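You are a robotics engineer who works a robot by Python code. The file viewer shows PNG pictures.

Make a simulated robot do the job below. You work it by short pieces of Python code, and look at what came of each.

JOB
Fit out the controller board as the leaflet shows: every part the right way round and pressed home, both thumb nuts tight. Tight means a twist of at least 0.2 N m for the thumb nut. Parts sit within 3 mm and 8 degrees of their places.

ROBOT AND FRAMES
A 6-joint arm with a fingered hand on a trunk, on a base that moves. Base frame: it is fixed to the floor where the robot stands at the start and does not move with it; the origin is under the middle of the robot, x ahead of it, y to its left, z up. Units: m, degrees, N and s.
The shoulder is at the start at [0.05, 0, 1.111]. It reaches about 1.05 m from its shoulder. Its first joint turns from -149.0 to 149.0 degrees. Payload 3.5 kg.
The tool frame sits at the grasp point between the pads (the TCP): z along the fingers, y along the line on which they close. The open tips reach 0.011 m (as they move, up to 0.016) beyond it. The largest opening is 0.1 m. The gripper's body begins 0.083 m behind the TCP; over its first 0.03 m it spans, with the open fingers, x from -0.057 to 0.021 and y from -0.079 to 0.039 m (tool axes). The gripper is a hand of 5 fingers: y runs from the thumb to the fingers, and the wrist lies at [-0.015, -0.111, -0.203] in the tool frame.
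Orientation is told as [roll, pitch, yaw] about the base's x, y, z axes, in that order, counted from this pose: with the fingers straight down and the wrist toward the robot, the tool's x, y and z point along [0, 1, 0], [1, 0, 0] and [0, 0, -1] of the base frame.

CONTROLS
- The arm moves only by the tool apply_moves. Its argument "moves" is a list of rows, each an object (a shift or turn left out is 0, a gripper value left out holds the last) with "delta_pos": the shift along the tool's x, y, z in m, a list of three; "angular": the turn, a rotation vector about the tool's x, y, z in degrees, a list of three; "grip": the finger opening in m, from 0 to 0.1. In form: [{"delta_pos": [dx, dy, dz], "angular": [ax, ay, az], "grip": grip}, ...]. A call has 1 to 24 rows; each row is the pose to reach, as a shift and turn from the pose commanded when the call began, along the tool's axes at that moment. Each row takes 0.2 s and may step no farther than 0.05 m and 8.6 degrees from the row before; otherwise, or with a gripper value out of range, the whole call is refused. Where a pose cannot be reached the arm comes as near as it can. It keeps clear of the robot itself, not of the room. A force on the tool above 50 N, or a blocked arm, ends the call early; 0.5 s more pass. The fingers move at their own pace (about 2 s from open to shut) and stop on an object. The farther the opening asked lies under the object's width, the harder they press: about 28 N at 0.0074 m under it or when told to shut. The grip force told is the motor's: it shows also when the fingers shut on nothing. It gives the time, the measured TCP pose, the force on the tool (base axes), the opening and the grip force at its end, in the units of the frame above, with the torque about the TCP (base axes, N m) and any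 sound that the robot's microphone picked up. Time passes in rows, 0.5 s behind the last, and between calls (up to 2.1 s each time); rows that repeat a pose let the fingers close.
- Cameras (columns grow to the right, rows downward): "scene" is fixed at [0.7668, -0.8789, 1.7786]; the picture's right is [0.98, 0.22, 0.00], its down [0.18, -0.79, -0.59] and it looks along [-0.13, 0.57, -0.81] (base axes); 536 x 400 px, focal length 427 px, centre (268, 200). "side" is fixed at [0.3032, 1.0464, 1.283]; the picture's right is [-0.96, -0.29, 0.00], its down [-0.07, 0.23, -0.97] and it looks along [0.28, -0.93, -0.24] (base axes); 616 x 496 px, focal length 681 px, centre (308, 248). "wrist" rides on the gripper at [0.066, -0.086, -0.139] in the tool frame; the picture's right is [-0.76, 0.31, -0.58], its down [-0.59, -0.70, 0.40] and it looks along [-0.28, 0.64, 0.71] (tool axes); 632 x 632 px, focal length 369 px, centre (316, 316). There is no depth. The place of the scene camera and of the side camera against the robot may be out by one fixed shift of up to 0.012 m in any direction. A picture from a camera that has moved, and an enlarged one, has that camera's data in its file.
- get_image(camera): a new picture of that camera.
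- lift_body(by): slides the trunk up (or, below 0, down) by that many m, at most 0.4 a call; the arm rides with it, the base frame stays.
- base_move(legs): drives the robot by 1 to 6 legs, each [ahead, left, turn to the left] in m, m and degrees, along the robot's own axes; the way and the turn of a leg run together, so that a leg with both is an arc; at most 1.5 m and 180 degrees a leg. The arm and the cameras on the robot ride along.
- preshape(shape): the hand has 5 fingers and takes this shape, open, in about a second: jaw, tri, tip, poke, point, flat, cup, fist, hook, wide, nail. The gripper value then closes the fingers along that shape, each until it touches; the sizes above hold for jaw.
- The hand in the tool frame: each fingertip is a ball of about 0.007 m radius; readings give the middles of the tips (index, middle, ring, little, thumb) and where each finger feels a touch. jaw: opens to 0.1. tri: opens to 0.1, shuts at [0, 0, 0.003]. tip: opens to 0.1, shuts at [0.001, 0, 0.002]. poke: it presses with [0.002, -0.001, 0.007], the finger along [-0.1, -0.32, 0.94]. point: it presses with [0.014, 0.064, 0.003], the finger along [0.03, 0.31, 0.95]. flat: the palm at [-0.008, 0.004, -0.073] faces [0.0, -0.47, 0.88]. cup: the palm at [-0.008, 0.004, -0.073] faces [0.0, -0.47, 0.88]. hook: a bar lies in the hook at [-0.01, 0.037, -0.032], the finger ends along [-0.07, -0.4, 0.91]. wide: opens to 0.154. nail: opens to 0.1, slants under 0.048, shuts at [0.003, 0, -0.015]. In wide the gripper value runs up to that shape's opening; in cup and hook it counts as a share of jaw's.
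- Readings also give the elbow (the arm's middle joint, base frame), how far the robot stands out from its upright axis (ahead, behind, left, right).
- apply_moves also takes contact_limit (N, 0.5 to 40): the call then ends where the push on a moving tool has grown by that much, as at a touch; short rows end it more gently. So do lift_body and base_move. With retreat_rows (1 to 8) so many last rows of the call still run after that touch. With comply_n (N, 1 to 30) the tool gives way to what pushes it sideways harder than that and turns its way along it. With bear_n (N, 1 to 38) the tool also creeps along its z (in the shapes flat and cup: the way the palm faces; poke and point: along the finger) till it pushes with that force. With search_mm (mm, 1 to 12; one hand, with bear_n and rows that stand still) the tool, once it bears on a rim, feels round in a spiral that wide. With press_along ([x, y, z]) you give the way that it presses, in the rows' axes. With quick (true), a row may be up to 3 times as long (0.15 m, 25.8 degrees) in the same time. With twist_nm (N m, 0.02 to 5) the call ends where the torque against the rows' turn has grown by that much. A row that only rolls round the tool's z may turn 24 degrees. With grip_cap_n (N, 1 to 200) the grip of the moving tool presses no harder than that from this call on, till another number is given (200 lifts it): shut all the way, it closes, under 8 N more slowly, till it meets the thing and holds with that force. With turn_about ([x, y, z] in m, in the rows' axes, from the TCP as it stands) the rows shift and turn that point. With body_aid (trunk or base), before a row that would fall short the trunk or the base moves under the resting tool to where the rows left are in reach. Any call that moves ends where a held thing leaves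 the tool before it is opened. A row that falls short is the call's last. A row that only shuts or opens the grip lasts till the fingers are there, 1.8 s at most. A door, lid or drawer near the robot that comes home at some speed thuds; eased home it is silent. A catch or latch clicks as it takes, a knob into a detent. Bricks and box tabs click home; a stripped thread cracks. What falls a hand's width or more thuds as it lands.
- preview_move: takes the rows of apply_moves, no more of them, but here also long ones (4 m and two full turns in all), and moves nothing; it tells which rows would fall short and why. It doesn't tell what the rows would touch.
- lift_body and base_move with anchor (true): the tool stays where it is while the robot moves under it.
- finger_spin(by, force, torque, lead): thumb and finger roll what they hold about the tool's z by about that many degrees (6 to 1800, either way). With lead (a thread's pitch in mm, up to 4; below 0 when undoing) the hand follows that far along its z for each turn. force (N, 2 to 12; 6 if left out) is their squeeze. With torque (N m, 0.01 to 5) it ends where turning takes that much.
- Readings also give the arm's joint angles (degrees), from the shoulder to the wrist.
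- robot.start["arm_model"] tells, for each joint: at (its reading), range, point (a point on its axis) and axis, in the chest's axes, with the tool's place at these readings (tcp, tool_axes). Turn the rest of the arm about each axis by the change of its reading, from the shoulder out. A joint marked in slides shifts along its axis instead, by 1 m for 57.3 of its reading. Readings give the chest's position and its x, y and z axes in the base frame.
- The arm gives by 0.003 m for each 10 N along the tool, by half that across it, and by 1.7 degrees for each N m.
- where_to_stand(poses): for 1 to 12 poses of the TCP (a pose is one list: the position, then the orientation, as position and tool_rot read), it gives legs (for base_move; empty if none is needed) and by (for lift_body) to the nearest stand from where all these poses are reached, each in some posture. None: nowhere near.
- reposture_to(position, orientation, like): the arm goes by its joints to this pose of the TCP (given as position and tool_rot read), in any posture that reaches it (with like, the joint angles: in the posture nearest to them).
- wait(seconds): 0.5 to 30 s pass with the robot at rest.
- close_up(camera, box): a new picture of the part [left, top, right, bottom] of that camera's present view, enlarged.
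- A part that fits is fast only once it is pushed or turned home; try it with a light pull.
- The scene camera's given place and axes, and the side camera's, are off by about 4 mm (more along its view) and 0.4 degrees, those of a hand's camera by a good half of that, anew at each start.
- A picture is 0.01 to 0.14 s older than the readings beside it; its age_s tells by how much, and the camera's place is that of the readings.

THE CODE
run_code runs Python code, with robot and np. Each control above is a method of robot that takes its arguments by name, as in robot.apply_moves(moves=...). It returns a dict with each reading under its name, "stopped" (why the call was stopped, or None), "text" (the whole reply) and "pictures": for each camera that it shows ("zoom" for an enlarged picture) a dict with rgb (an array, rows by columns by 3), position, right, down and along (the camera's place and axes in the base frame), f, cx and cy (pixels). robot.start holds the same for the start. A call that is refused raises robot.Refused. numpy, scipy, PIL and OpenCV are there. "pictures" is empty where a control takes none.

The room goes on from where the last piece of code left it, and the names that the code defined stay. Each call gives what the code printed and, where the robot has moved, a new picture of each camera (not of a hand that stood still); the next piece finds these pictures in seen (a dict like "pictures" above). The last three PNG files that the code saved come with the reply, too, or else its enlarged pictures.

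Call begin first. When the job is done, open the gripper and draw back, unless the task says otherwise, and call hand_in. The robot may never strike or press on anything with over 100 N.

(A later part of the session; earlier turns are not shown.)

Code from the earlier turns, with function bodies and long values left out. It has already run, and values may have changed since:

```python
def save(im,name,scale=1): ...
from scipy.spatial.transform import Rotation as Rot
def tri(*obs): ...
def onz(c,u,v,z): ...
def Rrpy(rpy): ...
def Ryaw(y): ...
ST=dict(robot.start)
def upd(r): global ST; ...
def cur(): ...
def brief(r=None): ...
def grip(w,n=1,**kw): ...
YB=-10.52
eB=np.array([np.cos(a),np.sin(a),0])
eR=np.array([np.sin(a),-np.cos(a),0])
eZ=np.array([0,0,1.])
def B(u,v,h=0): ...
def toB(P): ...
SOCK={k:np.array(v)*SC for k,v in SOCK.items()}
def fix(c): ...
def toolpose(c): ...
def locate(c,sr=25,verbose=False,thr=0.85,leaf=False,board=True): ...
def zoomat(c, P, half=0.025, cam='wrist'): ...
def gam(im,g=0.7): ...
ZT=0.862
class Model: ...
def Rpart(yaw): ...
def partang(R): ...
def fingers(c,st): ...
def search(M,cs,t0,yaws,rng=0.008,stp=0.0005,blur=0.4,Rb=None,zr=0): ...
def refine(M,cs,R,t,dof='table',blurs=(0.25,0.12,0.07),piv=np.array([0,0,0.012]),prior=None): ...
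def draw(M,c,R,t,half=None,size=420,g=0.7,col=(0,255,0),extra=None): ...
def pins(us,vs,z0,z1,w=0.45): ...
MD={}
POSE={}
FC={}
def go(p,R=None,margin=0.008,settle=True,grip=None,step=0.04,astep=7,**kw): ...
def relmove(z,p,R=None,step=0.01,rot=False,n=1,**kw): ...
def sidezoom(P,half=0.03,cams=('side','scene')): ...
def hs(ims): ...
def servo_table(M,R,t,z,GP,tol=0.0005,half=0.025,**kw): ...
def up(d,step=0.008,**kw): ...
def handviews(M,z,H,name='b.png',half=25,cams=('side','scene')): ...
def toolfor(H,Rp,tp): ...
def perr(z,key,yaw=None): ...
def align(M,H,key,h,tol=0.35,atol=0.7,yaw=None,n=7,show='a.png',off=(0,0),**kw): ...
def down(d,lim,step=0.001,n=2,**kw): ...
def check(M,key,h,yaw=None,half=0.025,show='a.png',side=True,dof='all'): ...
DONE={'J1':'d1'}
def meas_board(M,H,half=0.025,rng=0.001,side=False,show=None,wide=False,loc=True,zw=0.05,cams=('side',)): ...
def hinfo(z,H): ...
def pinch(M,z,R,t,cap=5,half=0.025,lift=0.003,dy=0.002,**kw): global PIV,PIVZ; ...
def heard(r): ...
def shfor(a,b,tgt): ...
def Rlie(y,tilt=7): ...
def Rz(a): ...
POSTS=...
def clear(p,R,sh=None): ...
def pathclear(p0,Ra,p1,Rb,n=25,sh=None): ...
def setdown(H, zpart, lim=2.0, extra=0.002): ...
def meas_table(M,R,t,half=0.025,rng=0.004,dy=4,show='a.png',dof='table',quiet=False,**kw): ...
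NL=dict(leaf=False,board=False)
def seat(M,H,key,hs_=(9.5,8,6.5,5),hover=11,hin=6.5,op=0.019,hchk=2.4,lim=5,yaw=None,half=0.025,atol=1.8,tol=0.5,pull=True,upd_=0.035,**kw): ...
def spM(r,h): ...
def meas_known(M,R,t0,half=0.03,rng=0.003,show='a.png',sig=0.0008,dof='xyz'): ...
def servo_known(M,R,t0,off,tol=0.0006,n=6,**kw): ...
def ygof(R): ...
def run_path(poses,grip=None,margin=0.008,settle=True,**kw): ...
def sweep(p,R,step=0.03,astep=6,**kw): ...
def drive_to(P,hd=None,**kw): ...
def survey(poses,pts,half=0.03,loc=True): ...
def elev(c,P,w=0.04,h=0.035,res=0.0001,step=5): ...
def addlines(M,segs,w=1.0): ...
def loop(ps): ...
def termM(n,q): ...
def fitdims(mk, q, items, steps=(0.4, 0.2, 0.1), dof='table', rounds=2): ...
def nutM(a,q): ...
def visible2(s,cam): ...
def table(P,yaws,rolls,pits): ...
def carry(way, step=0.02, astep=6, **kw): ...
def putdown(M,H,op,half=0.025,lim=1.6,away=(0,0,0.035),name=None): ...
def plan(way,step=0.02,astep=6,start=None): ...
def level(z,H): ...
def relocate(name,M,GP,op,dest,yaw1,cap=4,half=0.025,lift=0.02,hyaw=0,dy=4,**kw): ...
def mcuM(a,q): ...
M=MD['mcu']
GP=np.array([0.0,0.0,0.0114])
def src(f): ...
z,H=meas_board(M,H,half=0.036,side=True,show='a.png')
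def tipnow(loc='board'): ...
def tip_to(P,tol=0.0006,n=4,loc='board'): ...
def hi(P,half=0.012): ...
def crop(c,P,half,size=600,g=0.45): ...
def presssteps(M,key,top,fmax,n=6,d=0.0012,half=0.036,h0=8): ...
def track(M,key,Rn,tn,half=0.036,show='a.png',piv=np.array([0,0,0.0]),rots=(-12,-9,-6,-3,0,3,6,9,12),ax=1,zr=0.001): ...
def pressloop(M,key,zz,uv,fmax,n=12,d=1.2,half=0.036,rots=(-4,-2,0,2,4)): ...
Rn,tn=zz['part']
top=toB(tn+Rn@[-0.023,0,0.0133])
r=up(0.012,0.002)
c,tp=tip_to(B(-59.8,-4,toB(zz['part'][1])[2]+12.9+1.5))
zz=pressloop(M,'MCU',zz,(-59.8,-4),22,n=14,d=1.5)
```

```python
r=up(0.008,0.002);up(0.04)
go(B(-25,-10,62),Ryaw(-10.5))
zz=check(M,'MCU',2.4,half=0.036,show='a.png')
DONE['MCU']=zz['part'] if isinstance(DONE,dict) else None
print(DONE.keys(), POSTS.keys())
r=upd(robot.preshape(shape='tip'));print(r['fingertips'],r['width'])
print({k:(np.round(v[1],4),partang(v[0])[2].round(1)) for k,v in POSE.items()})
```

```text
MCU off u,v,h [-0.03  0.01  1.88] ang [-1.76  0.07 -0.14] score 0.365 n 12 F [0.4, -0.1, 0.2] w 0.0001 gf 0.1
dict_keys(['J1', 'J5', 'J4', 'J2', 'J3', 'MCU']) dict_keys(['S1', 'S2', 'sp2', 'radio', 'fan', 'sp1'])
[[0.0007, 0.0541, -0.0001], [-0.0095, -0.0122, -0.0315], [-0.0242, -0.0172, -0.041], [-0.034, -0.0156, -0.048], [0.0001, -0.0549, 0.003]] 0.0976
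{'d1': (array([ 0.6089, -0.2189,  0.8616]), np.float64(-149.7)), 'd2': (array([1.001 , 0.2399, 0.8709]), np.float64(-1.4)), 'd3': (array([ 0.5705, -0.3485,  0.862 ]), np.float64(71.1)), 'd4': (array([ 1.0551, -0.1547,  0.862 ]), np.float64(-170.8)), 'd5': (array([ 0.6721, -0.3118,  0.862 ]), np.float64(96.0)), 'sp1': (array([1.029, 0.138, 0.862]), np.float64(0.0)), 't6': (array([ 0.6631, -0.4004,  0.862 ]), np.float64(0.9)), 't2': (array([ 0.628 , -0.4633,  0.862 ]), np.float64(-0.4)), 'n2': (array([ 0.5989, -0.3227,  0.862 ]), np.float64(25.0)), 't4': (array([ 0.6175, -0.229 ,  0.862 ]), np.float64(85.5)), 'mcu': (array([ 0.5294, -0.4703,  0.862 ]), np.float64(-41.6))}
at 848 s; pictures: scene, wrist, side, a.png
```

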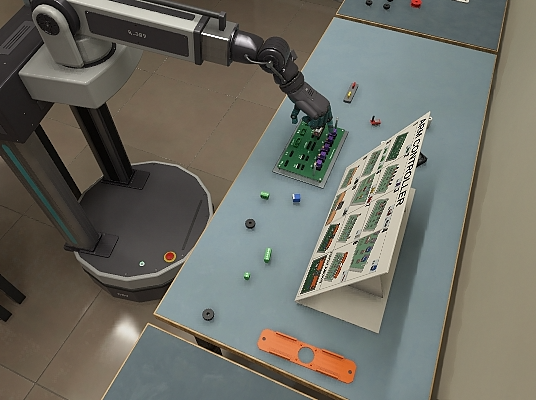

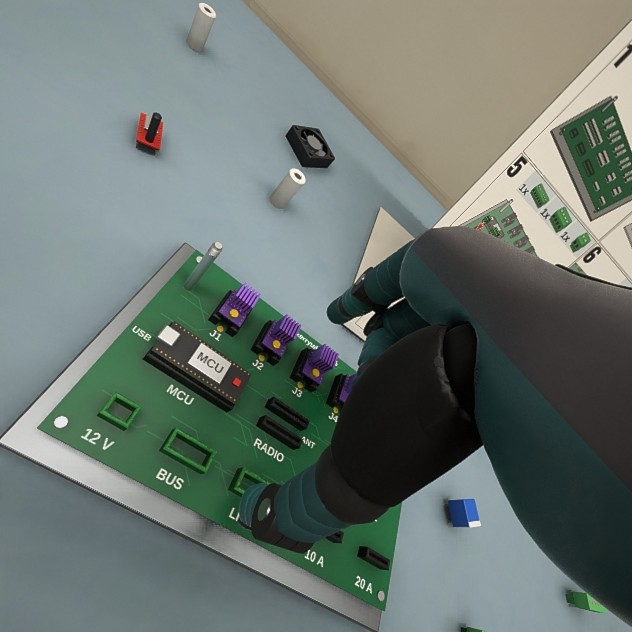

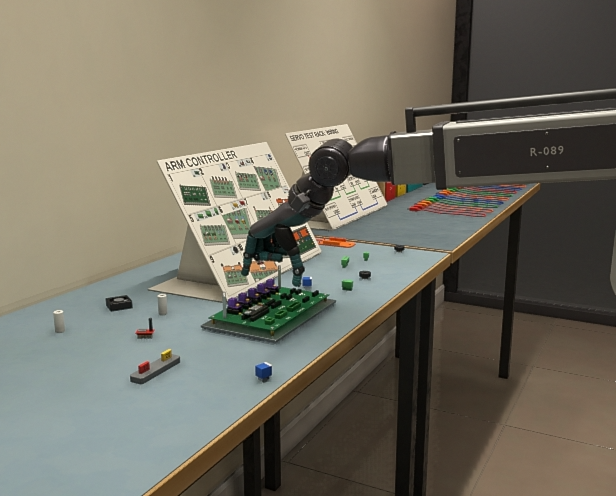

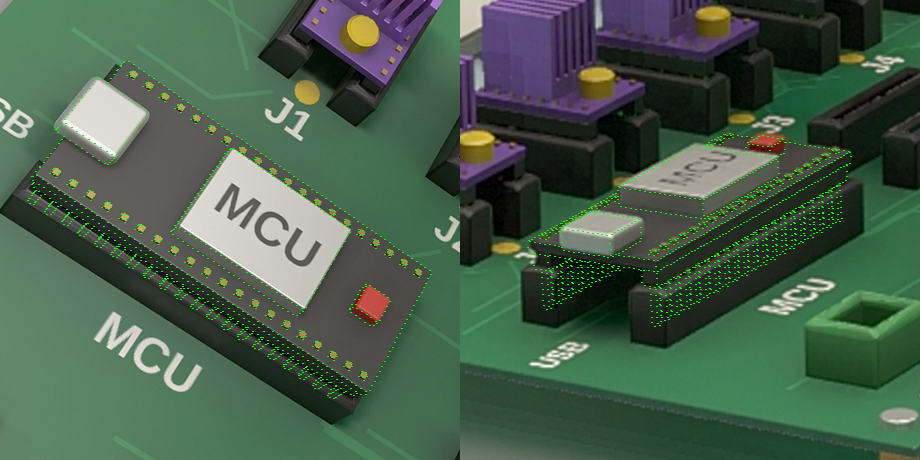

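```python
grip(0.03,2)
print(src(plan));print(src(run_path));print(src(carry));print(POSTS)
go(B(-25,-10,90),Ryaw(-10.5))
drive_to((0.075,0.10))
Pr=np.array([0.879,0.12,ZT+0.008])
PV={}
ps=[(Pr+[-0.02,-0.04,0.075],Ryaw(0)),(Pr+[-0.04,0.03,0.07],Ryaw(-50)),(Pr+[-0.05,0.0,0.065],Ryaw(-100))]
for pp in ps: print(clear(*pp))
survey(ps,{'radio':Pr},half=0.028)
save(hs([gam(q['rgb'],0.6) for q in PV['radio']]),'a.png')
```

```text
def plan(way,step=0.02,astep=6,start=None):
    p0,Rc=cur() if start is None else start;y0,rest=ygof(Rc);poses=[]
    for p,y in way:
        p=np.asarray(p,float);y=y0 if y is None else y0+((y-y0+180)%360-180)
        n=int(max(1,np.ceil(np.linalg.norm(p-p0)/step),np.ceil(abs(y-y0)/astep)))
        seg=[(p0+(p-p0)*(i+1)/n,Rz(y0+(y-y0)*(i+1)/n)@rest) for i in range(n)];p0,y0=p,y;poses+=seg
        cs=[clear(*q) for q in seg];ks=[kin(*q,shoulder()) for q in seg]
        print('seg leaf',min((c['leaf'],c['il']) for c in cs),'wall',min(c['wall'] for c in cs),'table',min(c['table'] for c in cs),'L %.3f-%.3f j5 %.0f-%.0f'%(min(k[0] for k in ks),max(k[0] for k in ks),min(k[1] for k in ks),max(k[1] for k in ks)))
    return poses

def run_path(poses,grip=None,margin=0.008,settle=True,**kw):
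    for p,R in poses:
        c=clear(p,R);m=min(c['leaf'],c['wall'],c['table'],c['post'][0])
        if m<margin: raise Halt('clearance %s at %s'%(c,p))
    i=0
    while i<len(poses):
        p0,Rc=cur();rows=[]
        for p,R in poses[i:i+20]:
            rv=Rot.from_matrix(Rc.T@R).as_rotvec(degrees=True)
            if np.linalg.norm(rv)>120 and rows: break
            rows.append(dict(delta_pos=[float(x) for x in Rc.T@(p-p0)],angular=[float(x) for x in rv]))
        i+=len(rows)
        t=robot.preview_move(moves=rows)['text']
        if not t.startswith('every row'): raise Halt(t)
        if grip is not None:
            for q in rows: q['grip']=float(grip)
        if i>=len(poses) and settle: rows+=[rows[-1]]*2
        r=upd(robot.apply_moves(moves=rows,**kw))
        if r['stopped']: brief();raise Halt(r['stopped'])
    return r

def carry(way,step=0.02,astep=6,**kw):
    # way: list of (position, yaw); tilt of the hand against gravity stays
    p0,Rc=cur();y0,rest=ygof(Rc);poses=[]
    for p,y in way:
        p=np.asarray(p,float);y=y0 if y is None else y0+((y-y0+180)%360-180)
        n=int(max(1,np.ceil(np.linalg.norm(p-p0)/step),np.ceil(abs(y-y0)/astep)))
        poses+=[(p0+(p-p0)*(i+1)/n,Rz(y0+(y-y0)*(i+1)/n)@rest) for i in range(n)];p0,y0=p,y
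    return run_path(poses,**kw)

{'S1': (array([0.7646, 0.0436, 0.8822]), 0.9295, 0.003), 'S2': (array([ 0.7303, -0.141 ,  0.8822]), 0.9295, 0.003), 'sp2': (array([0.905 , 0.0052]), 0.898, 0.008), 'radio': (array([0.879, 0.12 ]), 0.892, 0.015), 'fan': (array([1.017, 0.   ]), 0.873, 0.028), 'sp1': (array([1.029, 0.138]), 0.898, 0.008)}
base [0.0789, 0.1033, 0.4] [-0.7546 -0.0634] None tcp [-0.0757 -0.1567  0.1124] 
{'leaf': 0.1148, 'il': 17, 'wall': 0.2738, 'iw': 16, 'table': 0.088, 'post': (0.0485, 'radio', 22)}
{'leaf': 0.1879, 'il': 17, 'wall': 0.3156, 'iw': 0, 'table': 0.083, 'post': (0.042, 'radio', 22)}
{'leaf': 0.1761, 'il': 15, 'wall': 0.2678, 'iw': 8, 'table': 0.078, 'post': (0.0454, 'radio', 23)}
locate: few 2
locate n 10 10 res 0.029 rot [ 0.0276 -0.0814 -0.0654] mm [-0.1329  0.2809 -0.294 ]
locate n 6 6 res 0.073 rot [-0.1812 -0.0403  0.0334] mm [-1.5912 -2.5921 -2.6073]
at 858 s; pictures: scene, wrist, side, a.png
```

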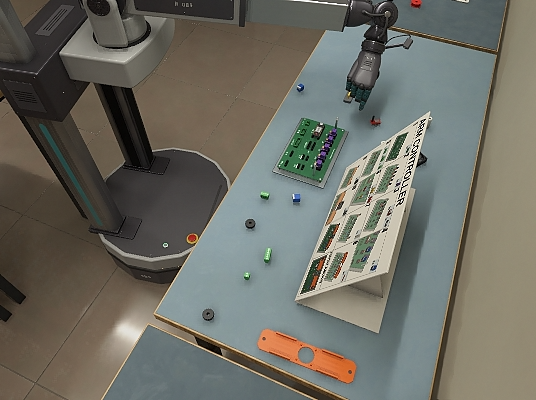

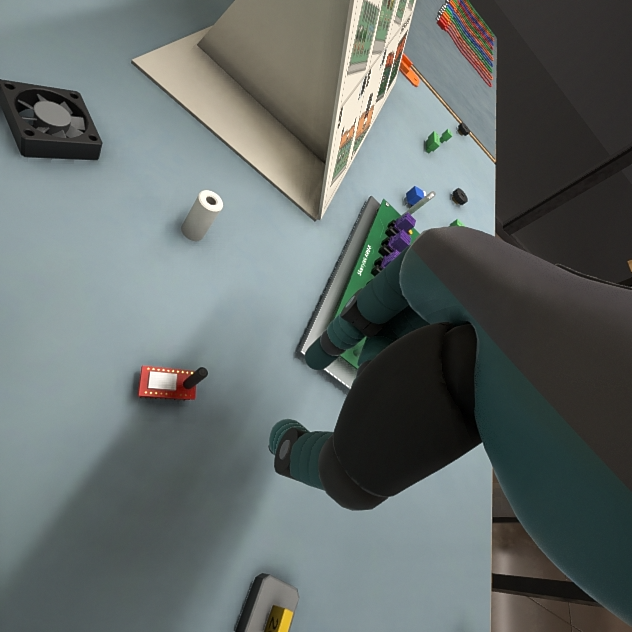

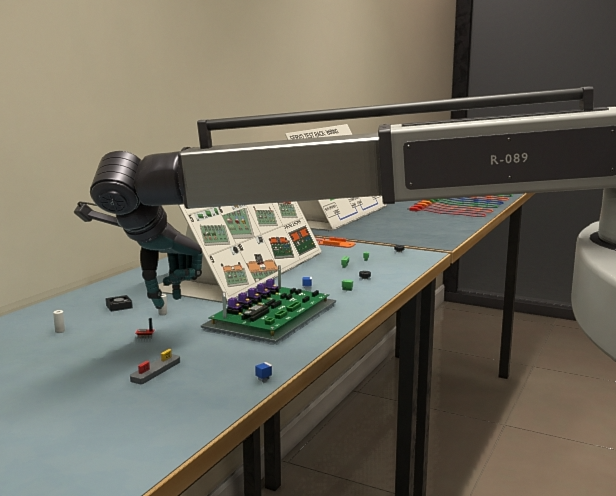

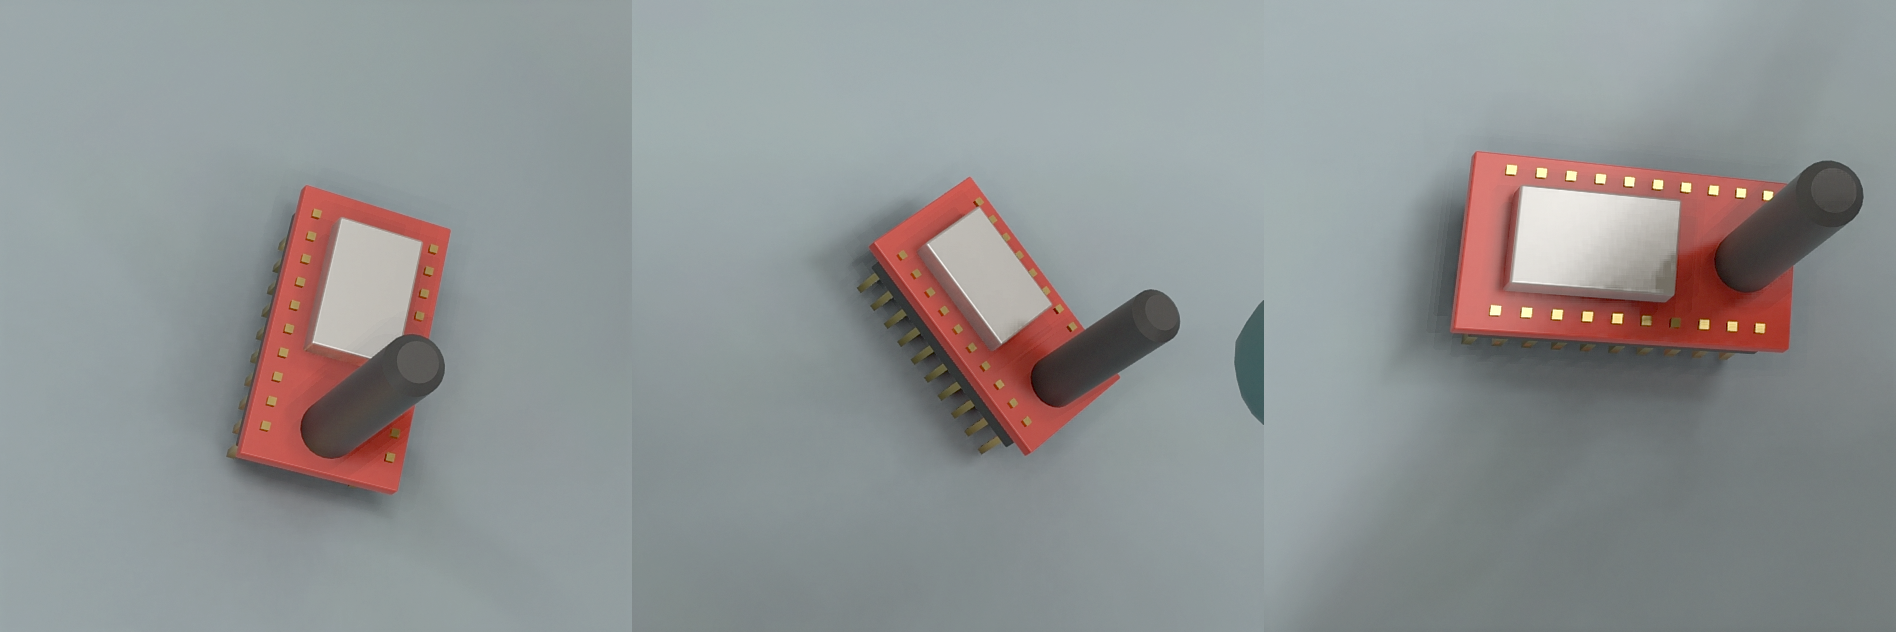

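```python
V=PV['radio']
for q in V: q['caps']=[]
def oz(c,u,v,h): return onz(c,u,v,ZT+h/1000)
c=V[2]
pc=[oz(c,u-1264,v,10.1) for u,v in [(1476,152),(1457,328),(1789,347)]]
pp=[oz(c,u-1264,v,10.7) for u,v in [(1511,170),(1768,196),(1495,310),(1760,328)]]
ctr=np.mean(pp,0);eu=(pp[3]-pp[2]+pp[1]-pp[0]);eu/=np.linalg.norm(eu);ev=np.cross(eZ,eu);yaw=np.degrees(np.arctan2(ev[1],ev[0]))
loc_=lambda P:np.array([(P-ctr)@eu,(P-ctr)@ev,P[2]-ZT])*1000
print(ctr,yaw)
for P in pc+pp: print(loc_(P).round(2))
for u,v in [(1520,187),(1681,202),(1511,281),(1676,293)]: print('shield',loc_(oz(c,u-1264,v,12.6)).round(2))
print('ant',[ (lambda r:(loc_(r[0]).round(2),r[1]))(tri((V[0],420,365),(V[1],1160-632,314),(V[2],1833-1264,189)))])
def mkrad(a,q):
    hu,hv,s0,s1,sv,sz,au,ar,az=q
    us=(np.arange(10)-4.5)*2.54
    m=Model([(-hu,hu,-hv,hv,8.5,10.1),(-12.7,12.7,-7.6,-5.1,6,8.5,0.5),(-12.7,12.7,5.1,7.6,6,8.5,0.5),(s0,s1,-sv,sv,10.1,sz)]+pins(us,[-6.35,6.35],0,10.7),cyls=[(au,0,ar,10.1,az)])
    m.occc=[(au,0,ar,10.1,az)];return m
R0=Rpart(yaw);t0=np.array([ctr[0],ctr[1],ZT])
q=[14.5,8,-10,4,4.2,12.6,10.3,2.5,31]
m=mkrad(0,q);items=[]
for c in V:
    b=search(m,[c],t0,np.arange(yaw-4,yaw+4.1,2),0.005)[0];items.append([0,c,b[2],b[3]])
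q=fitdims(mkrad,q,items)
MD['radio']=mkrad(0,q)
for it in items: print(it[3],partang(it[2])[2])
save(hs([draw(MD['radio'],it[1],it[2],it[3],size=520,half=24) for it in items]),'a.png')
```

```text
[0.8772 0.1136 0.8727] -71.38748172605277
[-14.25   7.77  10.1 ]
[-14.08  -7.85  10.1 ]
[14.3  -7.68 10.1 ]
[-11.34   6.26  10.7 ]
[11.37  6.26 10.7 ]
[-11.37  -6.26  10.7 ]
[11.34 -6.26 10.7 ]
shield [-10.85   4.17  12.6 ]
shield [ 2.92  4.24 12.6 ]
shield [-10.74  -4.18  12.6 ]
shield [ 3.09 -4.15 12.6 ]
ant [(array([ 9.05, -1.64, 34.21]), array([0.0008, 0.0005, 0.0011]))]
[ 14.5   8.  -10.8   2.8   4.4  12.6   9.9   2.9  31.8] 0.704
[ 14.4   8.  -10.8   2.9   4.4  12.5   9.9   2.9  31.8] 0.693
[ 14.4    7.95 -10.85   2.85   4.4   12.55   9.9    2.95  31.75] 0.648
[0.8783 0.1162 0.862 ] -71.51269907229145
[0.8775 0.1147 0.862 ] -71.54082505441632
[0.8772 0.1135 0.862 ] -71.44206291096688
at 858 s; pictures: a.png
```

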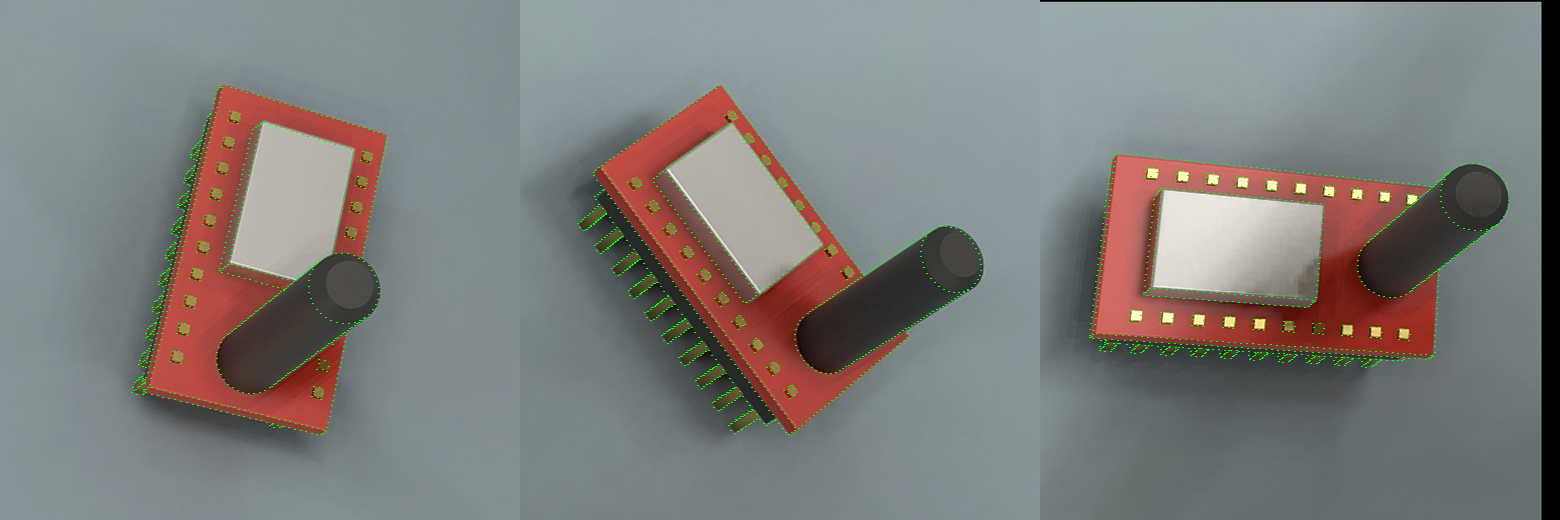

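```python
import linecache
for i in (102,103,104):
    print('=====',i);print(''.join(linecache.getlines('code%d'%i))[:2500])
```

```text
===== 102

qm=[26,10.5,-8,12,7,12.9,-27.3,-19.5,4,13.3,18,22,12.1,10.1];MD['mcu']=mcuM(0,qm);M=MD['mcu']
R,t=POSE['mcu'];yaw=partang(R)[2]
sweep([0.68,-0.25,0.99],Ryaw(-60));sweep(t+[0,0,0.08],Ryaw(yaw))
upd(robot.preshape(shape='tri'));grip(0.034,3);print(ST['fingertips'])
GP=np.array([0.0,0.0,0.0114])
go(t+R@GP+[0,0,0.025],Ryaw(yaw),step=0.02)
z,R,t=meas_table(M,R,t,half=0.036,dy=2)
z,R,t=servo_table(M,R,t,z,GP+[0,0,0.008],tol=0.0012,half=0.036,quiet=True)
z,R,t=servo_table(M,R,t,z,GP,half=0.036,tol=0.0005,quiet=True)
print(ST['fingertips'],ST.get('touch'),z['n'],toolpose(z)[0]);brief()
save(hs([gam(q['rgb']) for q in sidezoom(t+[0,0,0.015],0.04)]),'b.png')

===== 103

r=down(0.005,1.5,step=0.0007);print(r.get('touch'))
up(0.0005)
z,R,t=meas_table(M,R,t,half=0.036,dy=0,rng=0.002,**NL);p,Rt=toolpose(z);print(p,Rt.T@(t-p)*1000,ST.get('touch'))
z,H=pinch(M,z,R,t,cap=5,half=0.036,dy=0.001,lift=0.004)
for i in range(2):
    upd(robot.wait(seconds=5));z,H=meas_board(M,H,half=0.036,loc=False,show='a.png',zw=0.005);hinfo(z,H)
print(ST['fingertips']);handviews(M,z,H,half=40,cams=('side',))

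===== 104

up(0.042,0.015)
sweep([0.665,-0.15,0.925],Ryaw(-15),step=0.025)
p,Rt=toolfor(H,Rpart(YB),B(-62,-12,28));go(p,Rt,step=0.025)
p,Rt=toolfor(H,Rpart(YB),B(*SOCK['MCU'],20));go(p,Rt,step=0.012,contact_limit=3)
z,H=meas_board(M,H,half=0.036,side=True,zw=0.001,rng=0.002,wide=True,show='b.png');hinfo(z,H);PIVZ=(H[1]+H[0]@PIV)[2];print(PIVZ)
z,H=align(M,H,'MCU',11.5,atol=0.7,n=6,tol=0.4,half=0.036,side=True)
at 858 s; pictures: none, as the robot has not moved
```

```python
M=MD['radio'];R,t=items[1][2],items[1][3];yaw=partang(R)[2];POSE['radio']=(R,t)
POSTS.pop('radio',None)
sweep(t+[0,0,0.085],Ryaw(yaw))
upd(robot.preshape(shape='tri'));grip(0.029,3);print(ST['fingertips'])
GP=np.array([0.0,0.0,0.0114])
go(t+R@GP+[0,0,0.035],Ryaw(yaw),step=0.02)
z,R,t=meas_table(M,R,t,half=0.028,dy=2,**NL)
z,R,t=servo_table(M,R,t,z,GP+[0,0,0.010],tol=0.0012,half=0.028,quiet=True,**NL)
z,R,t=servo_table(M,R,t,z,GP,half=0.028,tol=0.0005,quiet=True,**NL)
print(ST['fingertips'],ST.get('touch'),z['n'],toolpose(z)[0]);brief()
save(draw(M,z,R,t,size=500,half=28),'a.png')
save(hs([gam(q['rgb']) for q in sidezoom(t+[0,0,0.015],0.04)]),'b.png')
```

```text
Traceback (most recent call last):
  File "code133", line 3, in <module>
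    sweep(t+[0,0,0.085],Ryaw(yaw))
    ~~~~~^^^^^^^^^^^^^^^^^^^^^^^^^
  File "code75", line 36, in sweep
    return run_path([at((i+1)/n) for i in range(n)],**kw)
  File "code75", line 9, in run_path
    if m<margin: raise Halt('clearance %s at %s'%(c,p))
                 ^^^^^^^^^^^^^^^^^^^^^^^^^^^^^^^^^^^^^^
Halt: clearance {'leaf': 0.1364, 'il': 17, 'wall': 0.1865, 'iw': 7, 'table': -0.1806, 'post': (0.0188, 'S1', 33)} at [0.8371 0.1165 0.9368]
at 858 s; pictures: none, as the robot has not moved
```

```python
import types,dis
def used_globals():
    out={}
    def walk(co,fn):
        for ins in dis.get_instructions(co):
            if ins.opname=='LOAD_GLOBAL' and ins.argval in globals() and not callable(globals()[ins.argval]) and not isinstance(globals()[ins.argval],types.ModuleType): out.setdefault(ins.argval,set()).add(fn)
        for k in co.co_consts:
            if isinstance(k,types.CodeType): walk(k,fn)
    for n,f in list(globals().items()):
        if isinstance(f,types.FunctionType) and f.__code__.co_filename.startswith('code'): walk(f.__code__,n)
    return out
for k,v in used_globals().items(): print(k,sorted(v)[:6])
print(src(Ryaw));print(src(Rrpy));print(R0)
```

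```text
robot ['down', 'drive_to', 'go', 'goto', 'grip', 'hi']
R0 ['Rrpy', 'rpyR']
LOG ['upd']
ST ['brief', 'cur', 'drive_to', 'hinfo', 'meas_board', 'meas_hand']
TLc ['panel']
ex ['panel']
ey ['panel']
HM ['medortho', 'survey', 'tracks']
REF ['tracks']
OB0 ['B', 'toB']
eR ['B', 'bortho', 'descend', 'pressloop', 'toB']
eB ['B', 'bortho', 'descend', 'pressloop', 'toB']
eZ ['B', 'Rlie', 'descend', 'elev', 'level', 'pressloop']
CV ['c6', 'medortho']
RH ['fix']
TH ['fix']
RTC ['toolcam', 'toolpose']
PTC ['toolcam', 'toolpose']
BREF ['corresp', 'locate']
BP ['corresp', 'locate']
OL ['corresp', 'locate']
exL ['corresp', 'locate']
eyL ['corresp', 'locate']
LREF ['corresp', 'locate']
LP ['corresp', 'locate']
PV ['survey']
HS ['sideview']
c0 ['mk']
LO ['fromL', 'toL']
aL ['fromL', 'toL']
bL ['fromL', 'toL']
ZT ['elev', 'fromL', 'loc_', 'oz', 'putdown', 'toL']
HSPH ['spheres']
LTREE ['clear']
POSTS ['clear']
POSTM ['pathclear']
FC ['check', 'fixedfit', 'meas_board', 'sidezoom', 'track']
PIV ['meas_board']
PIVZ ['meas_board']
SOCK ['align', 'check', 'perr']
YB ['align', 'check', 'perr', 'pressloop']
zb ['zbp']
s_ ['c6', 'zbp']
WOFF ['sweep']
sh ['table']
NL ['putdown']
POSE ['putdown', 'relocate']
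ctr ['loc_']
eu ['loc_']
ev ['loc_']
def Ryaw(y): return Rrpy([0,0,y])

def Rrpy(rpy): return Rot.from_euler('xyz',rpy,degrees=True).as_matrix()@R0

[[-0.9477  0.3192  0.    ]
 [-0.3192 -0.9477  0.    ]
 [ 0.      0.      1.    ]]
at 858 s; pictures: none, as the robot has not moved
```

```python
R0=np.array([[0,1,0],[1,0,0],[0,0,-1.]]).T
cc=fix(robot.get_image(camera='wrist')['pictures']['wrist']);print(np.degrees(Rot.from_matrix(toolpose(cc)[1].T@cur()[1]).magnitude()),toolpose(cc)[0]-cur()[0])
assert np.degrees(Rot.from_matrix(toolpose(cc)[1].T@cur()[1]).magnitude())<1
sweep(t+[0,0,0.085],Ryaw(yaw))
upd(robot.preshape(shape='tri'));grip(0.029,3);print(ST['fingertips'])
GP=np.array([0.0,0.0,0.0114])
go(t+R@GP+[0,0,0.035],Ryaw(yaw),step=0.02)
z,R,t=meas_table(M,R,t,half=0.028,dy=2,**NL)
z,R,t=servo_table(M,R,t,z,GP+[0,0,0.010],tol=0.0012,half=0.028,quiet=True,**NL)
z,R,t=servo_table(M,R,t,z,GP,half=0.028,tol=0.0005,quiet=True,**NL)
print(ST['fingertips'],ST.get('touch'),z['n'],toolpose(z)[0]);brief()
save(draw(M,z,R,t,size=500,half=28),'a.png')
save(hs([gam(q['rgb']) for q in sidezoom(t+[0,0,0.015],0.04)]),'b.png')
```

```text
0.05912946544487378 [0.0007 0.0002 0.0012]
[[0.0088, 0.022, 0.0043], [-0.009, 0.0224, 0.0038], [-0.0242, -0.0172, -0.041], [-0.0339, -0.0159, -0.0491], [0.001, -0.0226, 0.0032]]
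table fit [0.8778 0.1164 0.862 ] yaw -71.39 score 0.56 n 0 corr [0. 0. 0.]
servo rest [ 0.62  0.15 -0.78]
servo rest [ 0.8  -0.44  0.13]
[[0.0088, 0.022, 0.0043], [-0.009, 0.0224, 0.0038], [-0.0242, -0.0172, -0.041], [-0.0339, -0.0159, -0.0491], [0.001, -0.0226, 0.0032]] None 0 [0.878  0.1154 0.8735]
t 870.6 p [0.8773, 0.1155, 0.8754] rot [0.2, -0.3, -71.7] F [0.8, 0.0, -0.6] T [0.0, -0.02, 0.0] w 0.0294 gf 0.1 stop None
at 871 s; pictures: scene, wrist, side, a.png, b.png
```

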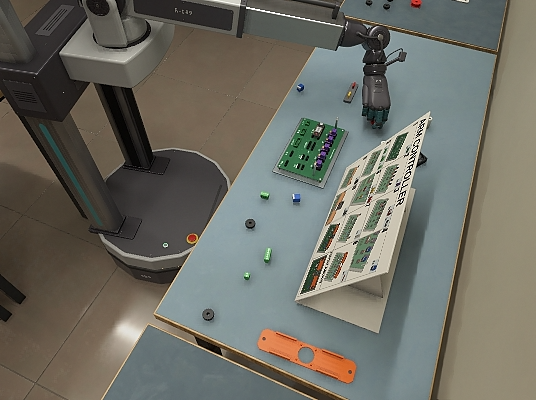

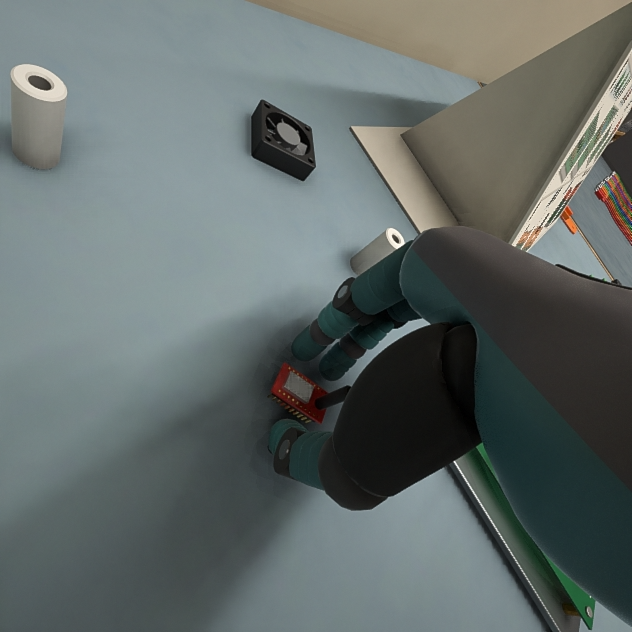

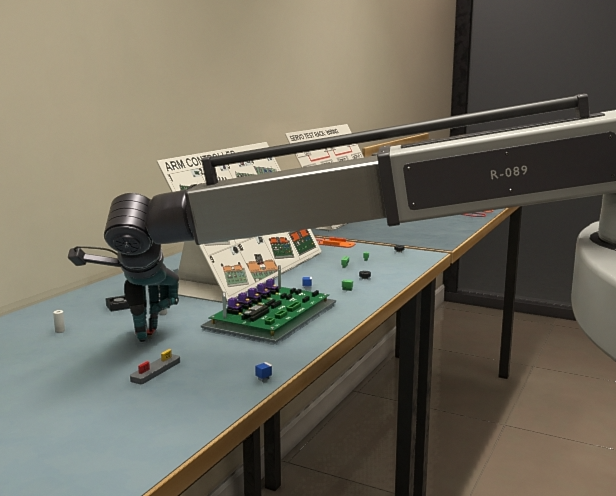

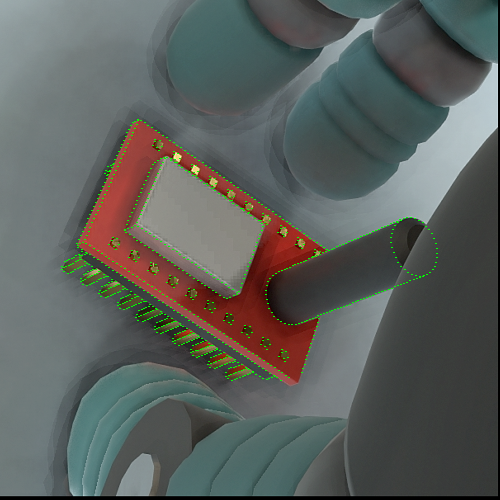

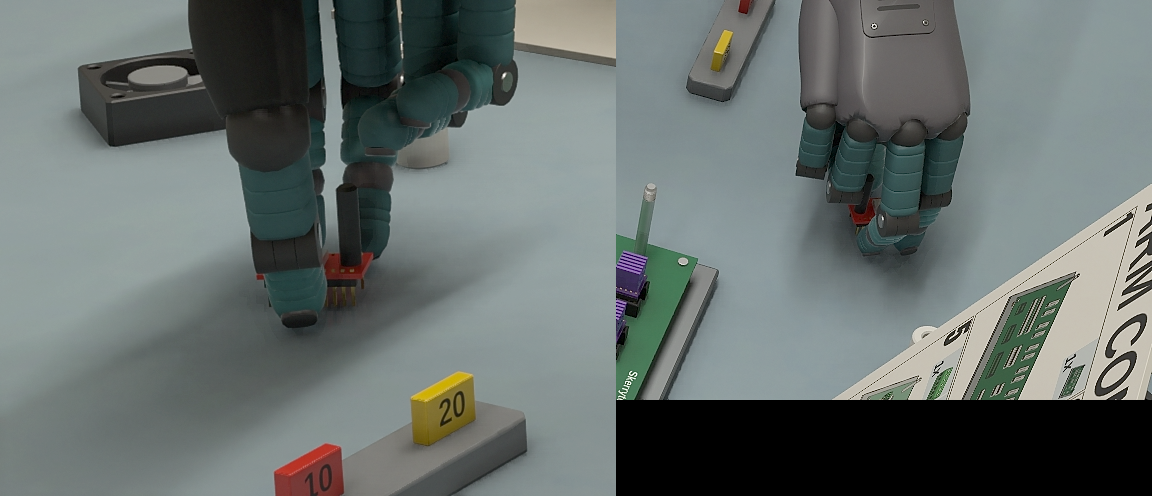

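```python
r=down(0.005,1.6,step=0.0007);print(r.get('touch'))
up(0.0005)
z,R,t=meas_table(M,R,t,half=0.028,dy=0,rng=0.002,**NL);p,Rt=toolpose(z);print(p,Rt.T@(t-p)*1000,ST.get('touch'))
z,H=pinch(M,z,R,t,cap=5,half=0.028,dy=0.0,lift=0.004)
for i in range(2):
    upd(robot.wait(seconds=3));z,H=meas_board(M,H,half=0.028,loc=False,show='a.png',zw=0.005);hinfo(z,H)
print(ST['fingertips']);handviews(M,z,H,half=30,cams=('side',))
```

```text
down [0.8773, 0.1154, 0.8734] F [0.6, 0.1, 1.2] stopped in row 5: the force on the tool changed by as much as was asked; the commanded pose now lies on the row's line, as far along as the tool got []
[None, None, None, None, [0.004, -0.025, 0.0123]]
table fit [0.8782 0.1153 0.862 ] yaw -71.39 score 0.566 n 0 corr [0. 0. 0.]
[0.8785 0.1146 0.8724] [-0.0966 -0.8245 10.4241] [None, None, None, None, [0.0035, -0.0254, 0.0121]]
hold [-0.53 -0.33 10.34] ang [ -1.77   0.65 -75.14] score 0.559 w 0.0126 gf 5.3 touch [[0.0083, 0.0075, 0.0035], [-0.0085, 0.0073, 0.0041], [-0.0002, -0.0082, 0.0032]]
hold [-0.37 -0.65  9.92] ang [  1.45   0.79 -72.85] score 0.57 w 0.0141 gf 5.3 touch [[0.0095, 0.0081, 0.0025], [-0.0084, 0.0082, 0.004], [-0.0011, -0.0076, 0.0028]]
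hold [-0.06 -0.92  9.65] ang [  1.32   0.69 -73.64] score 0.581 w 0.0141 gf 5.1 touch [[0.0094, 0.0084, 0.0032], [-0.0097, 0.0072, 0.0041], [-0.0012, -0.0084, 0.0025]]
[[0.008, 0.0133, 0.0025], [-0.0093, 0.0127, 0.0038], [-0.0228, -0.0186, -0.0534], [-0.0325, -0.0172, -0.0601], [-0.0005, -0.0135, 0.0031]]
at 881 s; pictures: scene, wrist, side, a.png, b.png
```

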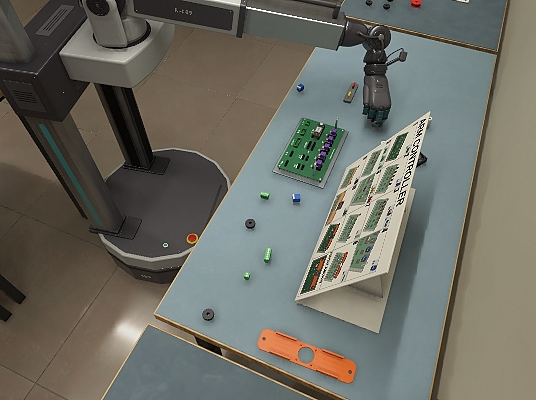

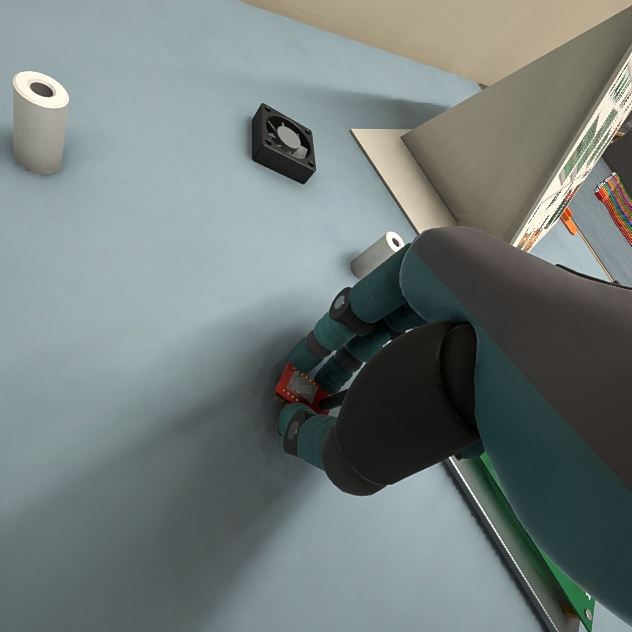

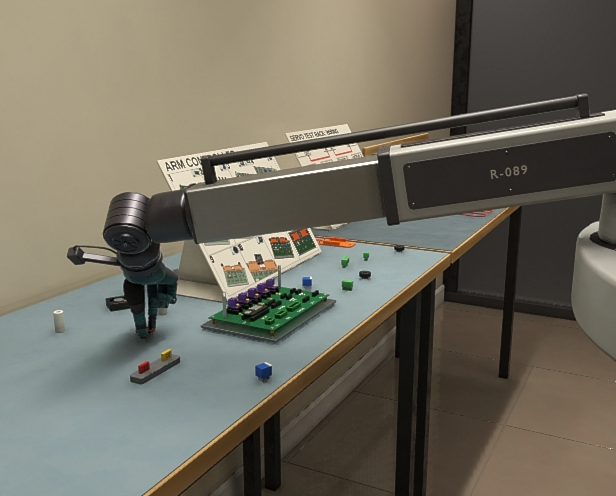

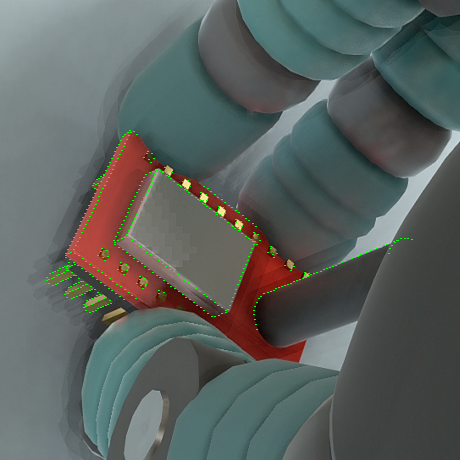

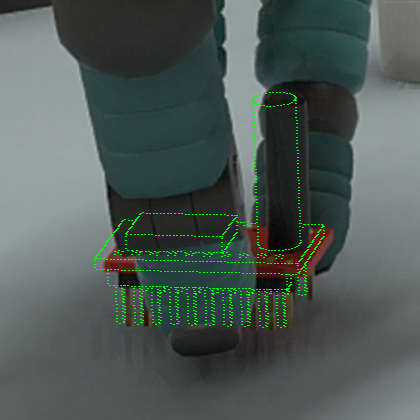

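```python
up(0.02,0.008)
z,H=meas_board(M,H,half=0.028,loc=False,zw=0.005);hinfo(z,H)
up(0.06,0.015)
p,Rt=toolfor(H,Rpart(YB),B(-2,-8,60));sweep(p,Rt,step=0.02,astep=5)
z,H=meas_board(M,H,half=0.028,loc=False,zw=0.005);hinfo(z,H)
p,Rt=toolfor(H,Rpart(YB),B(*SOCK['RADIO'],24));go(p,Rt,step=0.012,contact_limit=3)
z,H=meas_board(M,H,half=0.028,side=True,zw=0.001,rng=0.002,wide=True,show='b.png');hinfo(z,H);PIVZ=(H[1]+H[0]@PIV)[2];print(PIVZ)
z,H=align(M,H,'RADIO',11.5,atol=0.9,n=6,tol=0.4,half=0.028,side=True)
```

```text
hold [-0.17 -0.87  9.91] ang [  0.86   0.45 -74.14] score 0.576 w 0.0142 gf 4.9 touch [[0.009, 0.008, 0.0029], [-0.0089, 0.007, 0.0036], [-0.0007, -0.009, 0.0035]]
hold [-0.28 -0.75 10.35] ang [  0.47   0.44 -10.35] score 0.642 w 0.0142 gf 5.3 touch [[0.0094, 0.0079, 0.0029], [-0.0086, 0.0066, 0.0043], [-0.001, -0.0087, 0.0022]]
hold [-0.12 -1.    9.96] ang [ -0.47   0.06 -10.36] score 0.566 w 0.0142 gf 4.9 touch [[0.0085, 0.0079, 0.0032], [-0.0091, 0.007, 0.0033], [-0.0013, -0.009, 0.0029]]
0.0025499297703879768
RADIO off u,v,h [ 1.82 -0.72 24.82] ang [ 0.01 -0.36  0.14] score 0.57 n 14 F [0.0, 0.7, -0.3] w 0.0142 gf 4.9
RADIO off u,v,h [-0.63  0.09 11.47] ang [-0.88  1.32 -0.6 ] score 0.483 n 13 F [0.4, 0.6, -0.2] w 0.0142 gf 4.8
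RADIO off u,v,h [-0.49  0.13 11.98] ang [0.04 0.2  0.05] score 0.477 n 13 F [-0.5, 0.5, 0.0] w 0.0142 gf 5.1
RADIO off u,v,h [ 0.05 -0.49 11.46] ang [-0.23  0.21  0.09] score 0.479 n 13 F [0.8, 0.9, 0.4] w 0.0142 gf 4.9
RADIO off u,v,h [ 0.37  0.53 11.33] ang [0.19 0.23 0.01] score 0.48 n 13 F [-0.2, -0.4, -1.3] w 0.0142 gf 4.9
RADIO off u,v,h [-1.43 -2.03 11.66] ang [-3.09  1.13 -1.93] score 0.412 n 13 F [0.8, -0.6, -0.1] w 0.0131 gf 5.0
not converged
at 893 s; pictures: scene, wrist, side, b.png, a.png
```

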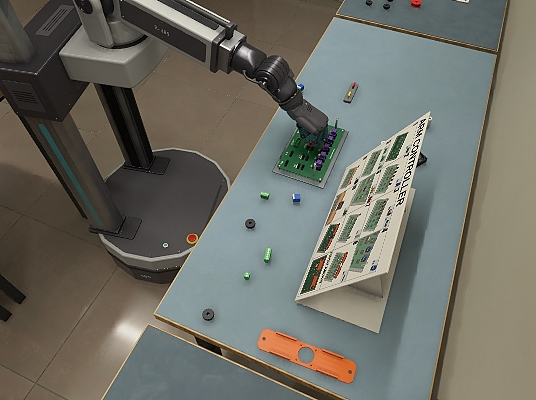

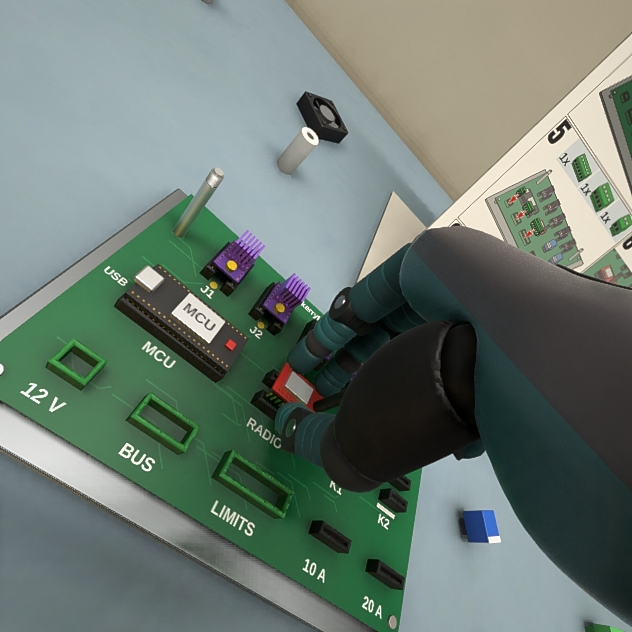

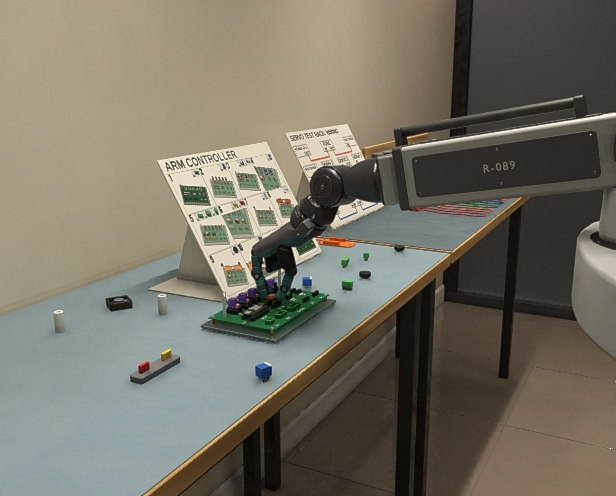

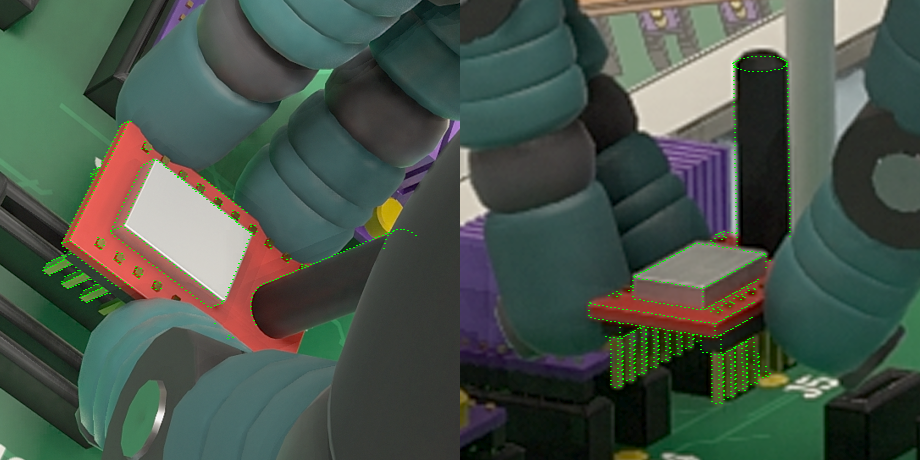

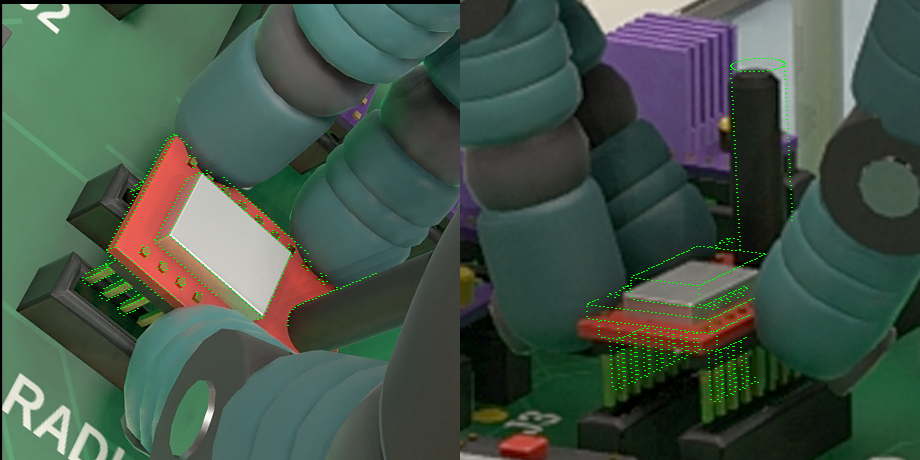

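```python
def meas2(M,H,half=0.028,show='a.png',loc=True,rng=0.002,zr=0.002,rots=(-8,-4,4,8)):
    c=robot.get_image(camera='wrist')['pictures']['wrist']
    c=locate(c,thr=0.8,leaf=(loc=='leaf')) if loc else fix(c)
    p,Rt=toolpose(c);R=Rt@H[0];t=p+Rt@H[1]
    z=zoomat(c,t+R[:,2]*0.012,half);z['caps']=fingers(z,ST);z['n']=c.get('n',0)
    q=zoomat(FC['side'],t+R[:,2]*0.012,0.03,'side');q['caps']=z['caps'];cs=[z,q];z0=t+R@PIV;bs=[]
    for rv in [(0,0,0)]+[tuple(np.eye(3)[k]*s) for k in range(3) for s in rots]:
        Rn=R@Rot.from_rotvec(rv,degrees=True).as_matrix();bs.append(search(M,cs,z0-Rn@PIV,[0],rng,Rb=lambda y:Rn,zr=zr)[0])
    bs.sort(key=lambda b:-b[0])
    Rn,tn,s=max([refine(M,cs,b[2],b[3],'all',piv=PIV,blurs=(0.4,0.25,0.12,0.07)) for b in bs[:4]],key=lambda q:q[2])
    Hn=(Rt.T@Rn,Rt.T@(tn-p));z['cs']=cs[1:];z['part']=(Rn,tn);z['score']=s
    globals()['PIVZ']=(Hn[1]+Hn[0]@PIV)[2]
    if show: save(hs([draw(M,q,Rn,tn,size=460,half=half*900) for q in cs]),show)
    return z,Hn
z,H=meas2(M,H);hinfo(z,H);perr(z,'RADIO');print(ST['fingertips'])
```

```text
hold [ 0.84 -1.29 12.58] ang [  0.03   1.43 -12.85] score 0.563 w 0.0131 gf 5.0 touch [[0.0094, 0.008, 0.005], [-0.0079, 0.0066, 0.0066], [0.0002, -0.0083, 0.0043]]
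RADIO off u,v,h [-0.06 -0.02  9.1 ] ang [-1.42  0.06 -2.33] score 0.563 n 13 F [0.8, -0.6, -0.1] w 0.0131 gf 5.0
[[0.0095, 0.0134, 0.0033], [-0.0094, 0.0115, 0.0037], [-0.0228, -0.0186, -0.0534], [-0.0325, -0.0172, -0.0601], [0.0013, -0.014, 0.0033]]
at 893 s; pictures: a.png
```

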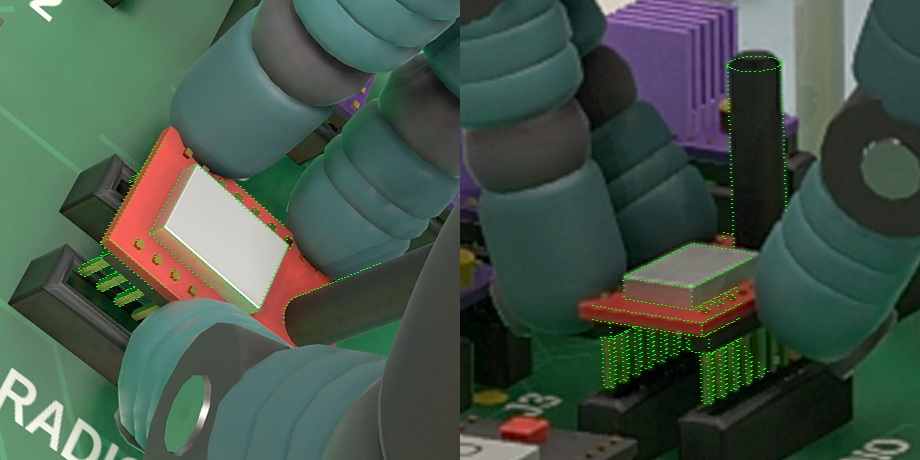

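```python
p,Rt=toolfor(H,Rpart(YB),B(*SOCK['RADIO'],7.2))
r=relmove(z,p,Rt,rot=True,contact_limit=3,step=0.001,n=2);print(r.get('mean force'),heard(r))
z,H=meas2(M,H);hinfo(z,H);perr(z,'RADIO')
```

```text
[-0.5, -0.06, 1.94] 
hold [ 0.96 -1.74 11.86] ang [  1.82   2.79 -10.45] score 0.538 w 0.0131 gf 5.2 touch [[0.0096, 0.0077, 0.0043], [-0.0077, 0.0067, 0.0063], [0.0, -0.0087, 0.0043]]
RADIO off u,v,h [-0.36  0.02  8.19] ang [-2.79  1.82  0.02] score 0.538 n 12 F [0.4, -0.9, 1.8] w 0.0131 gf 5.2
at 894 s; pictures: scene, wrist, side, a.png
```

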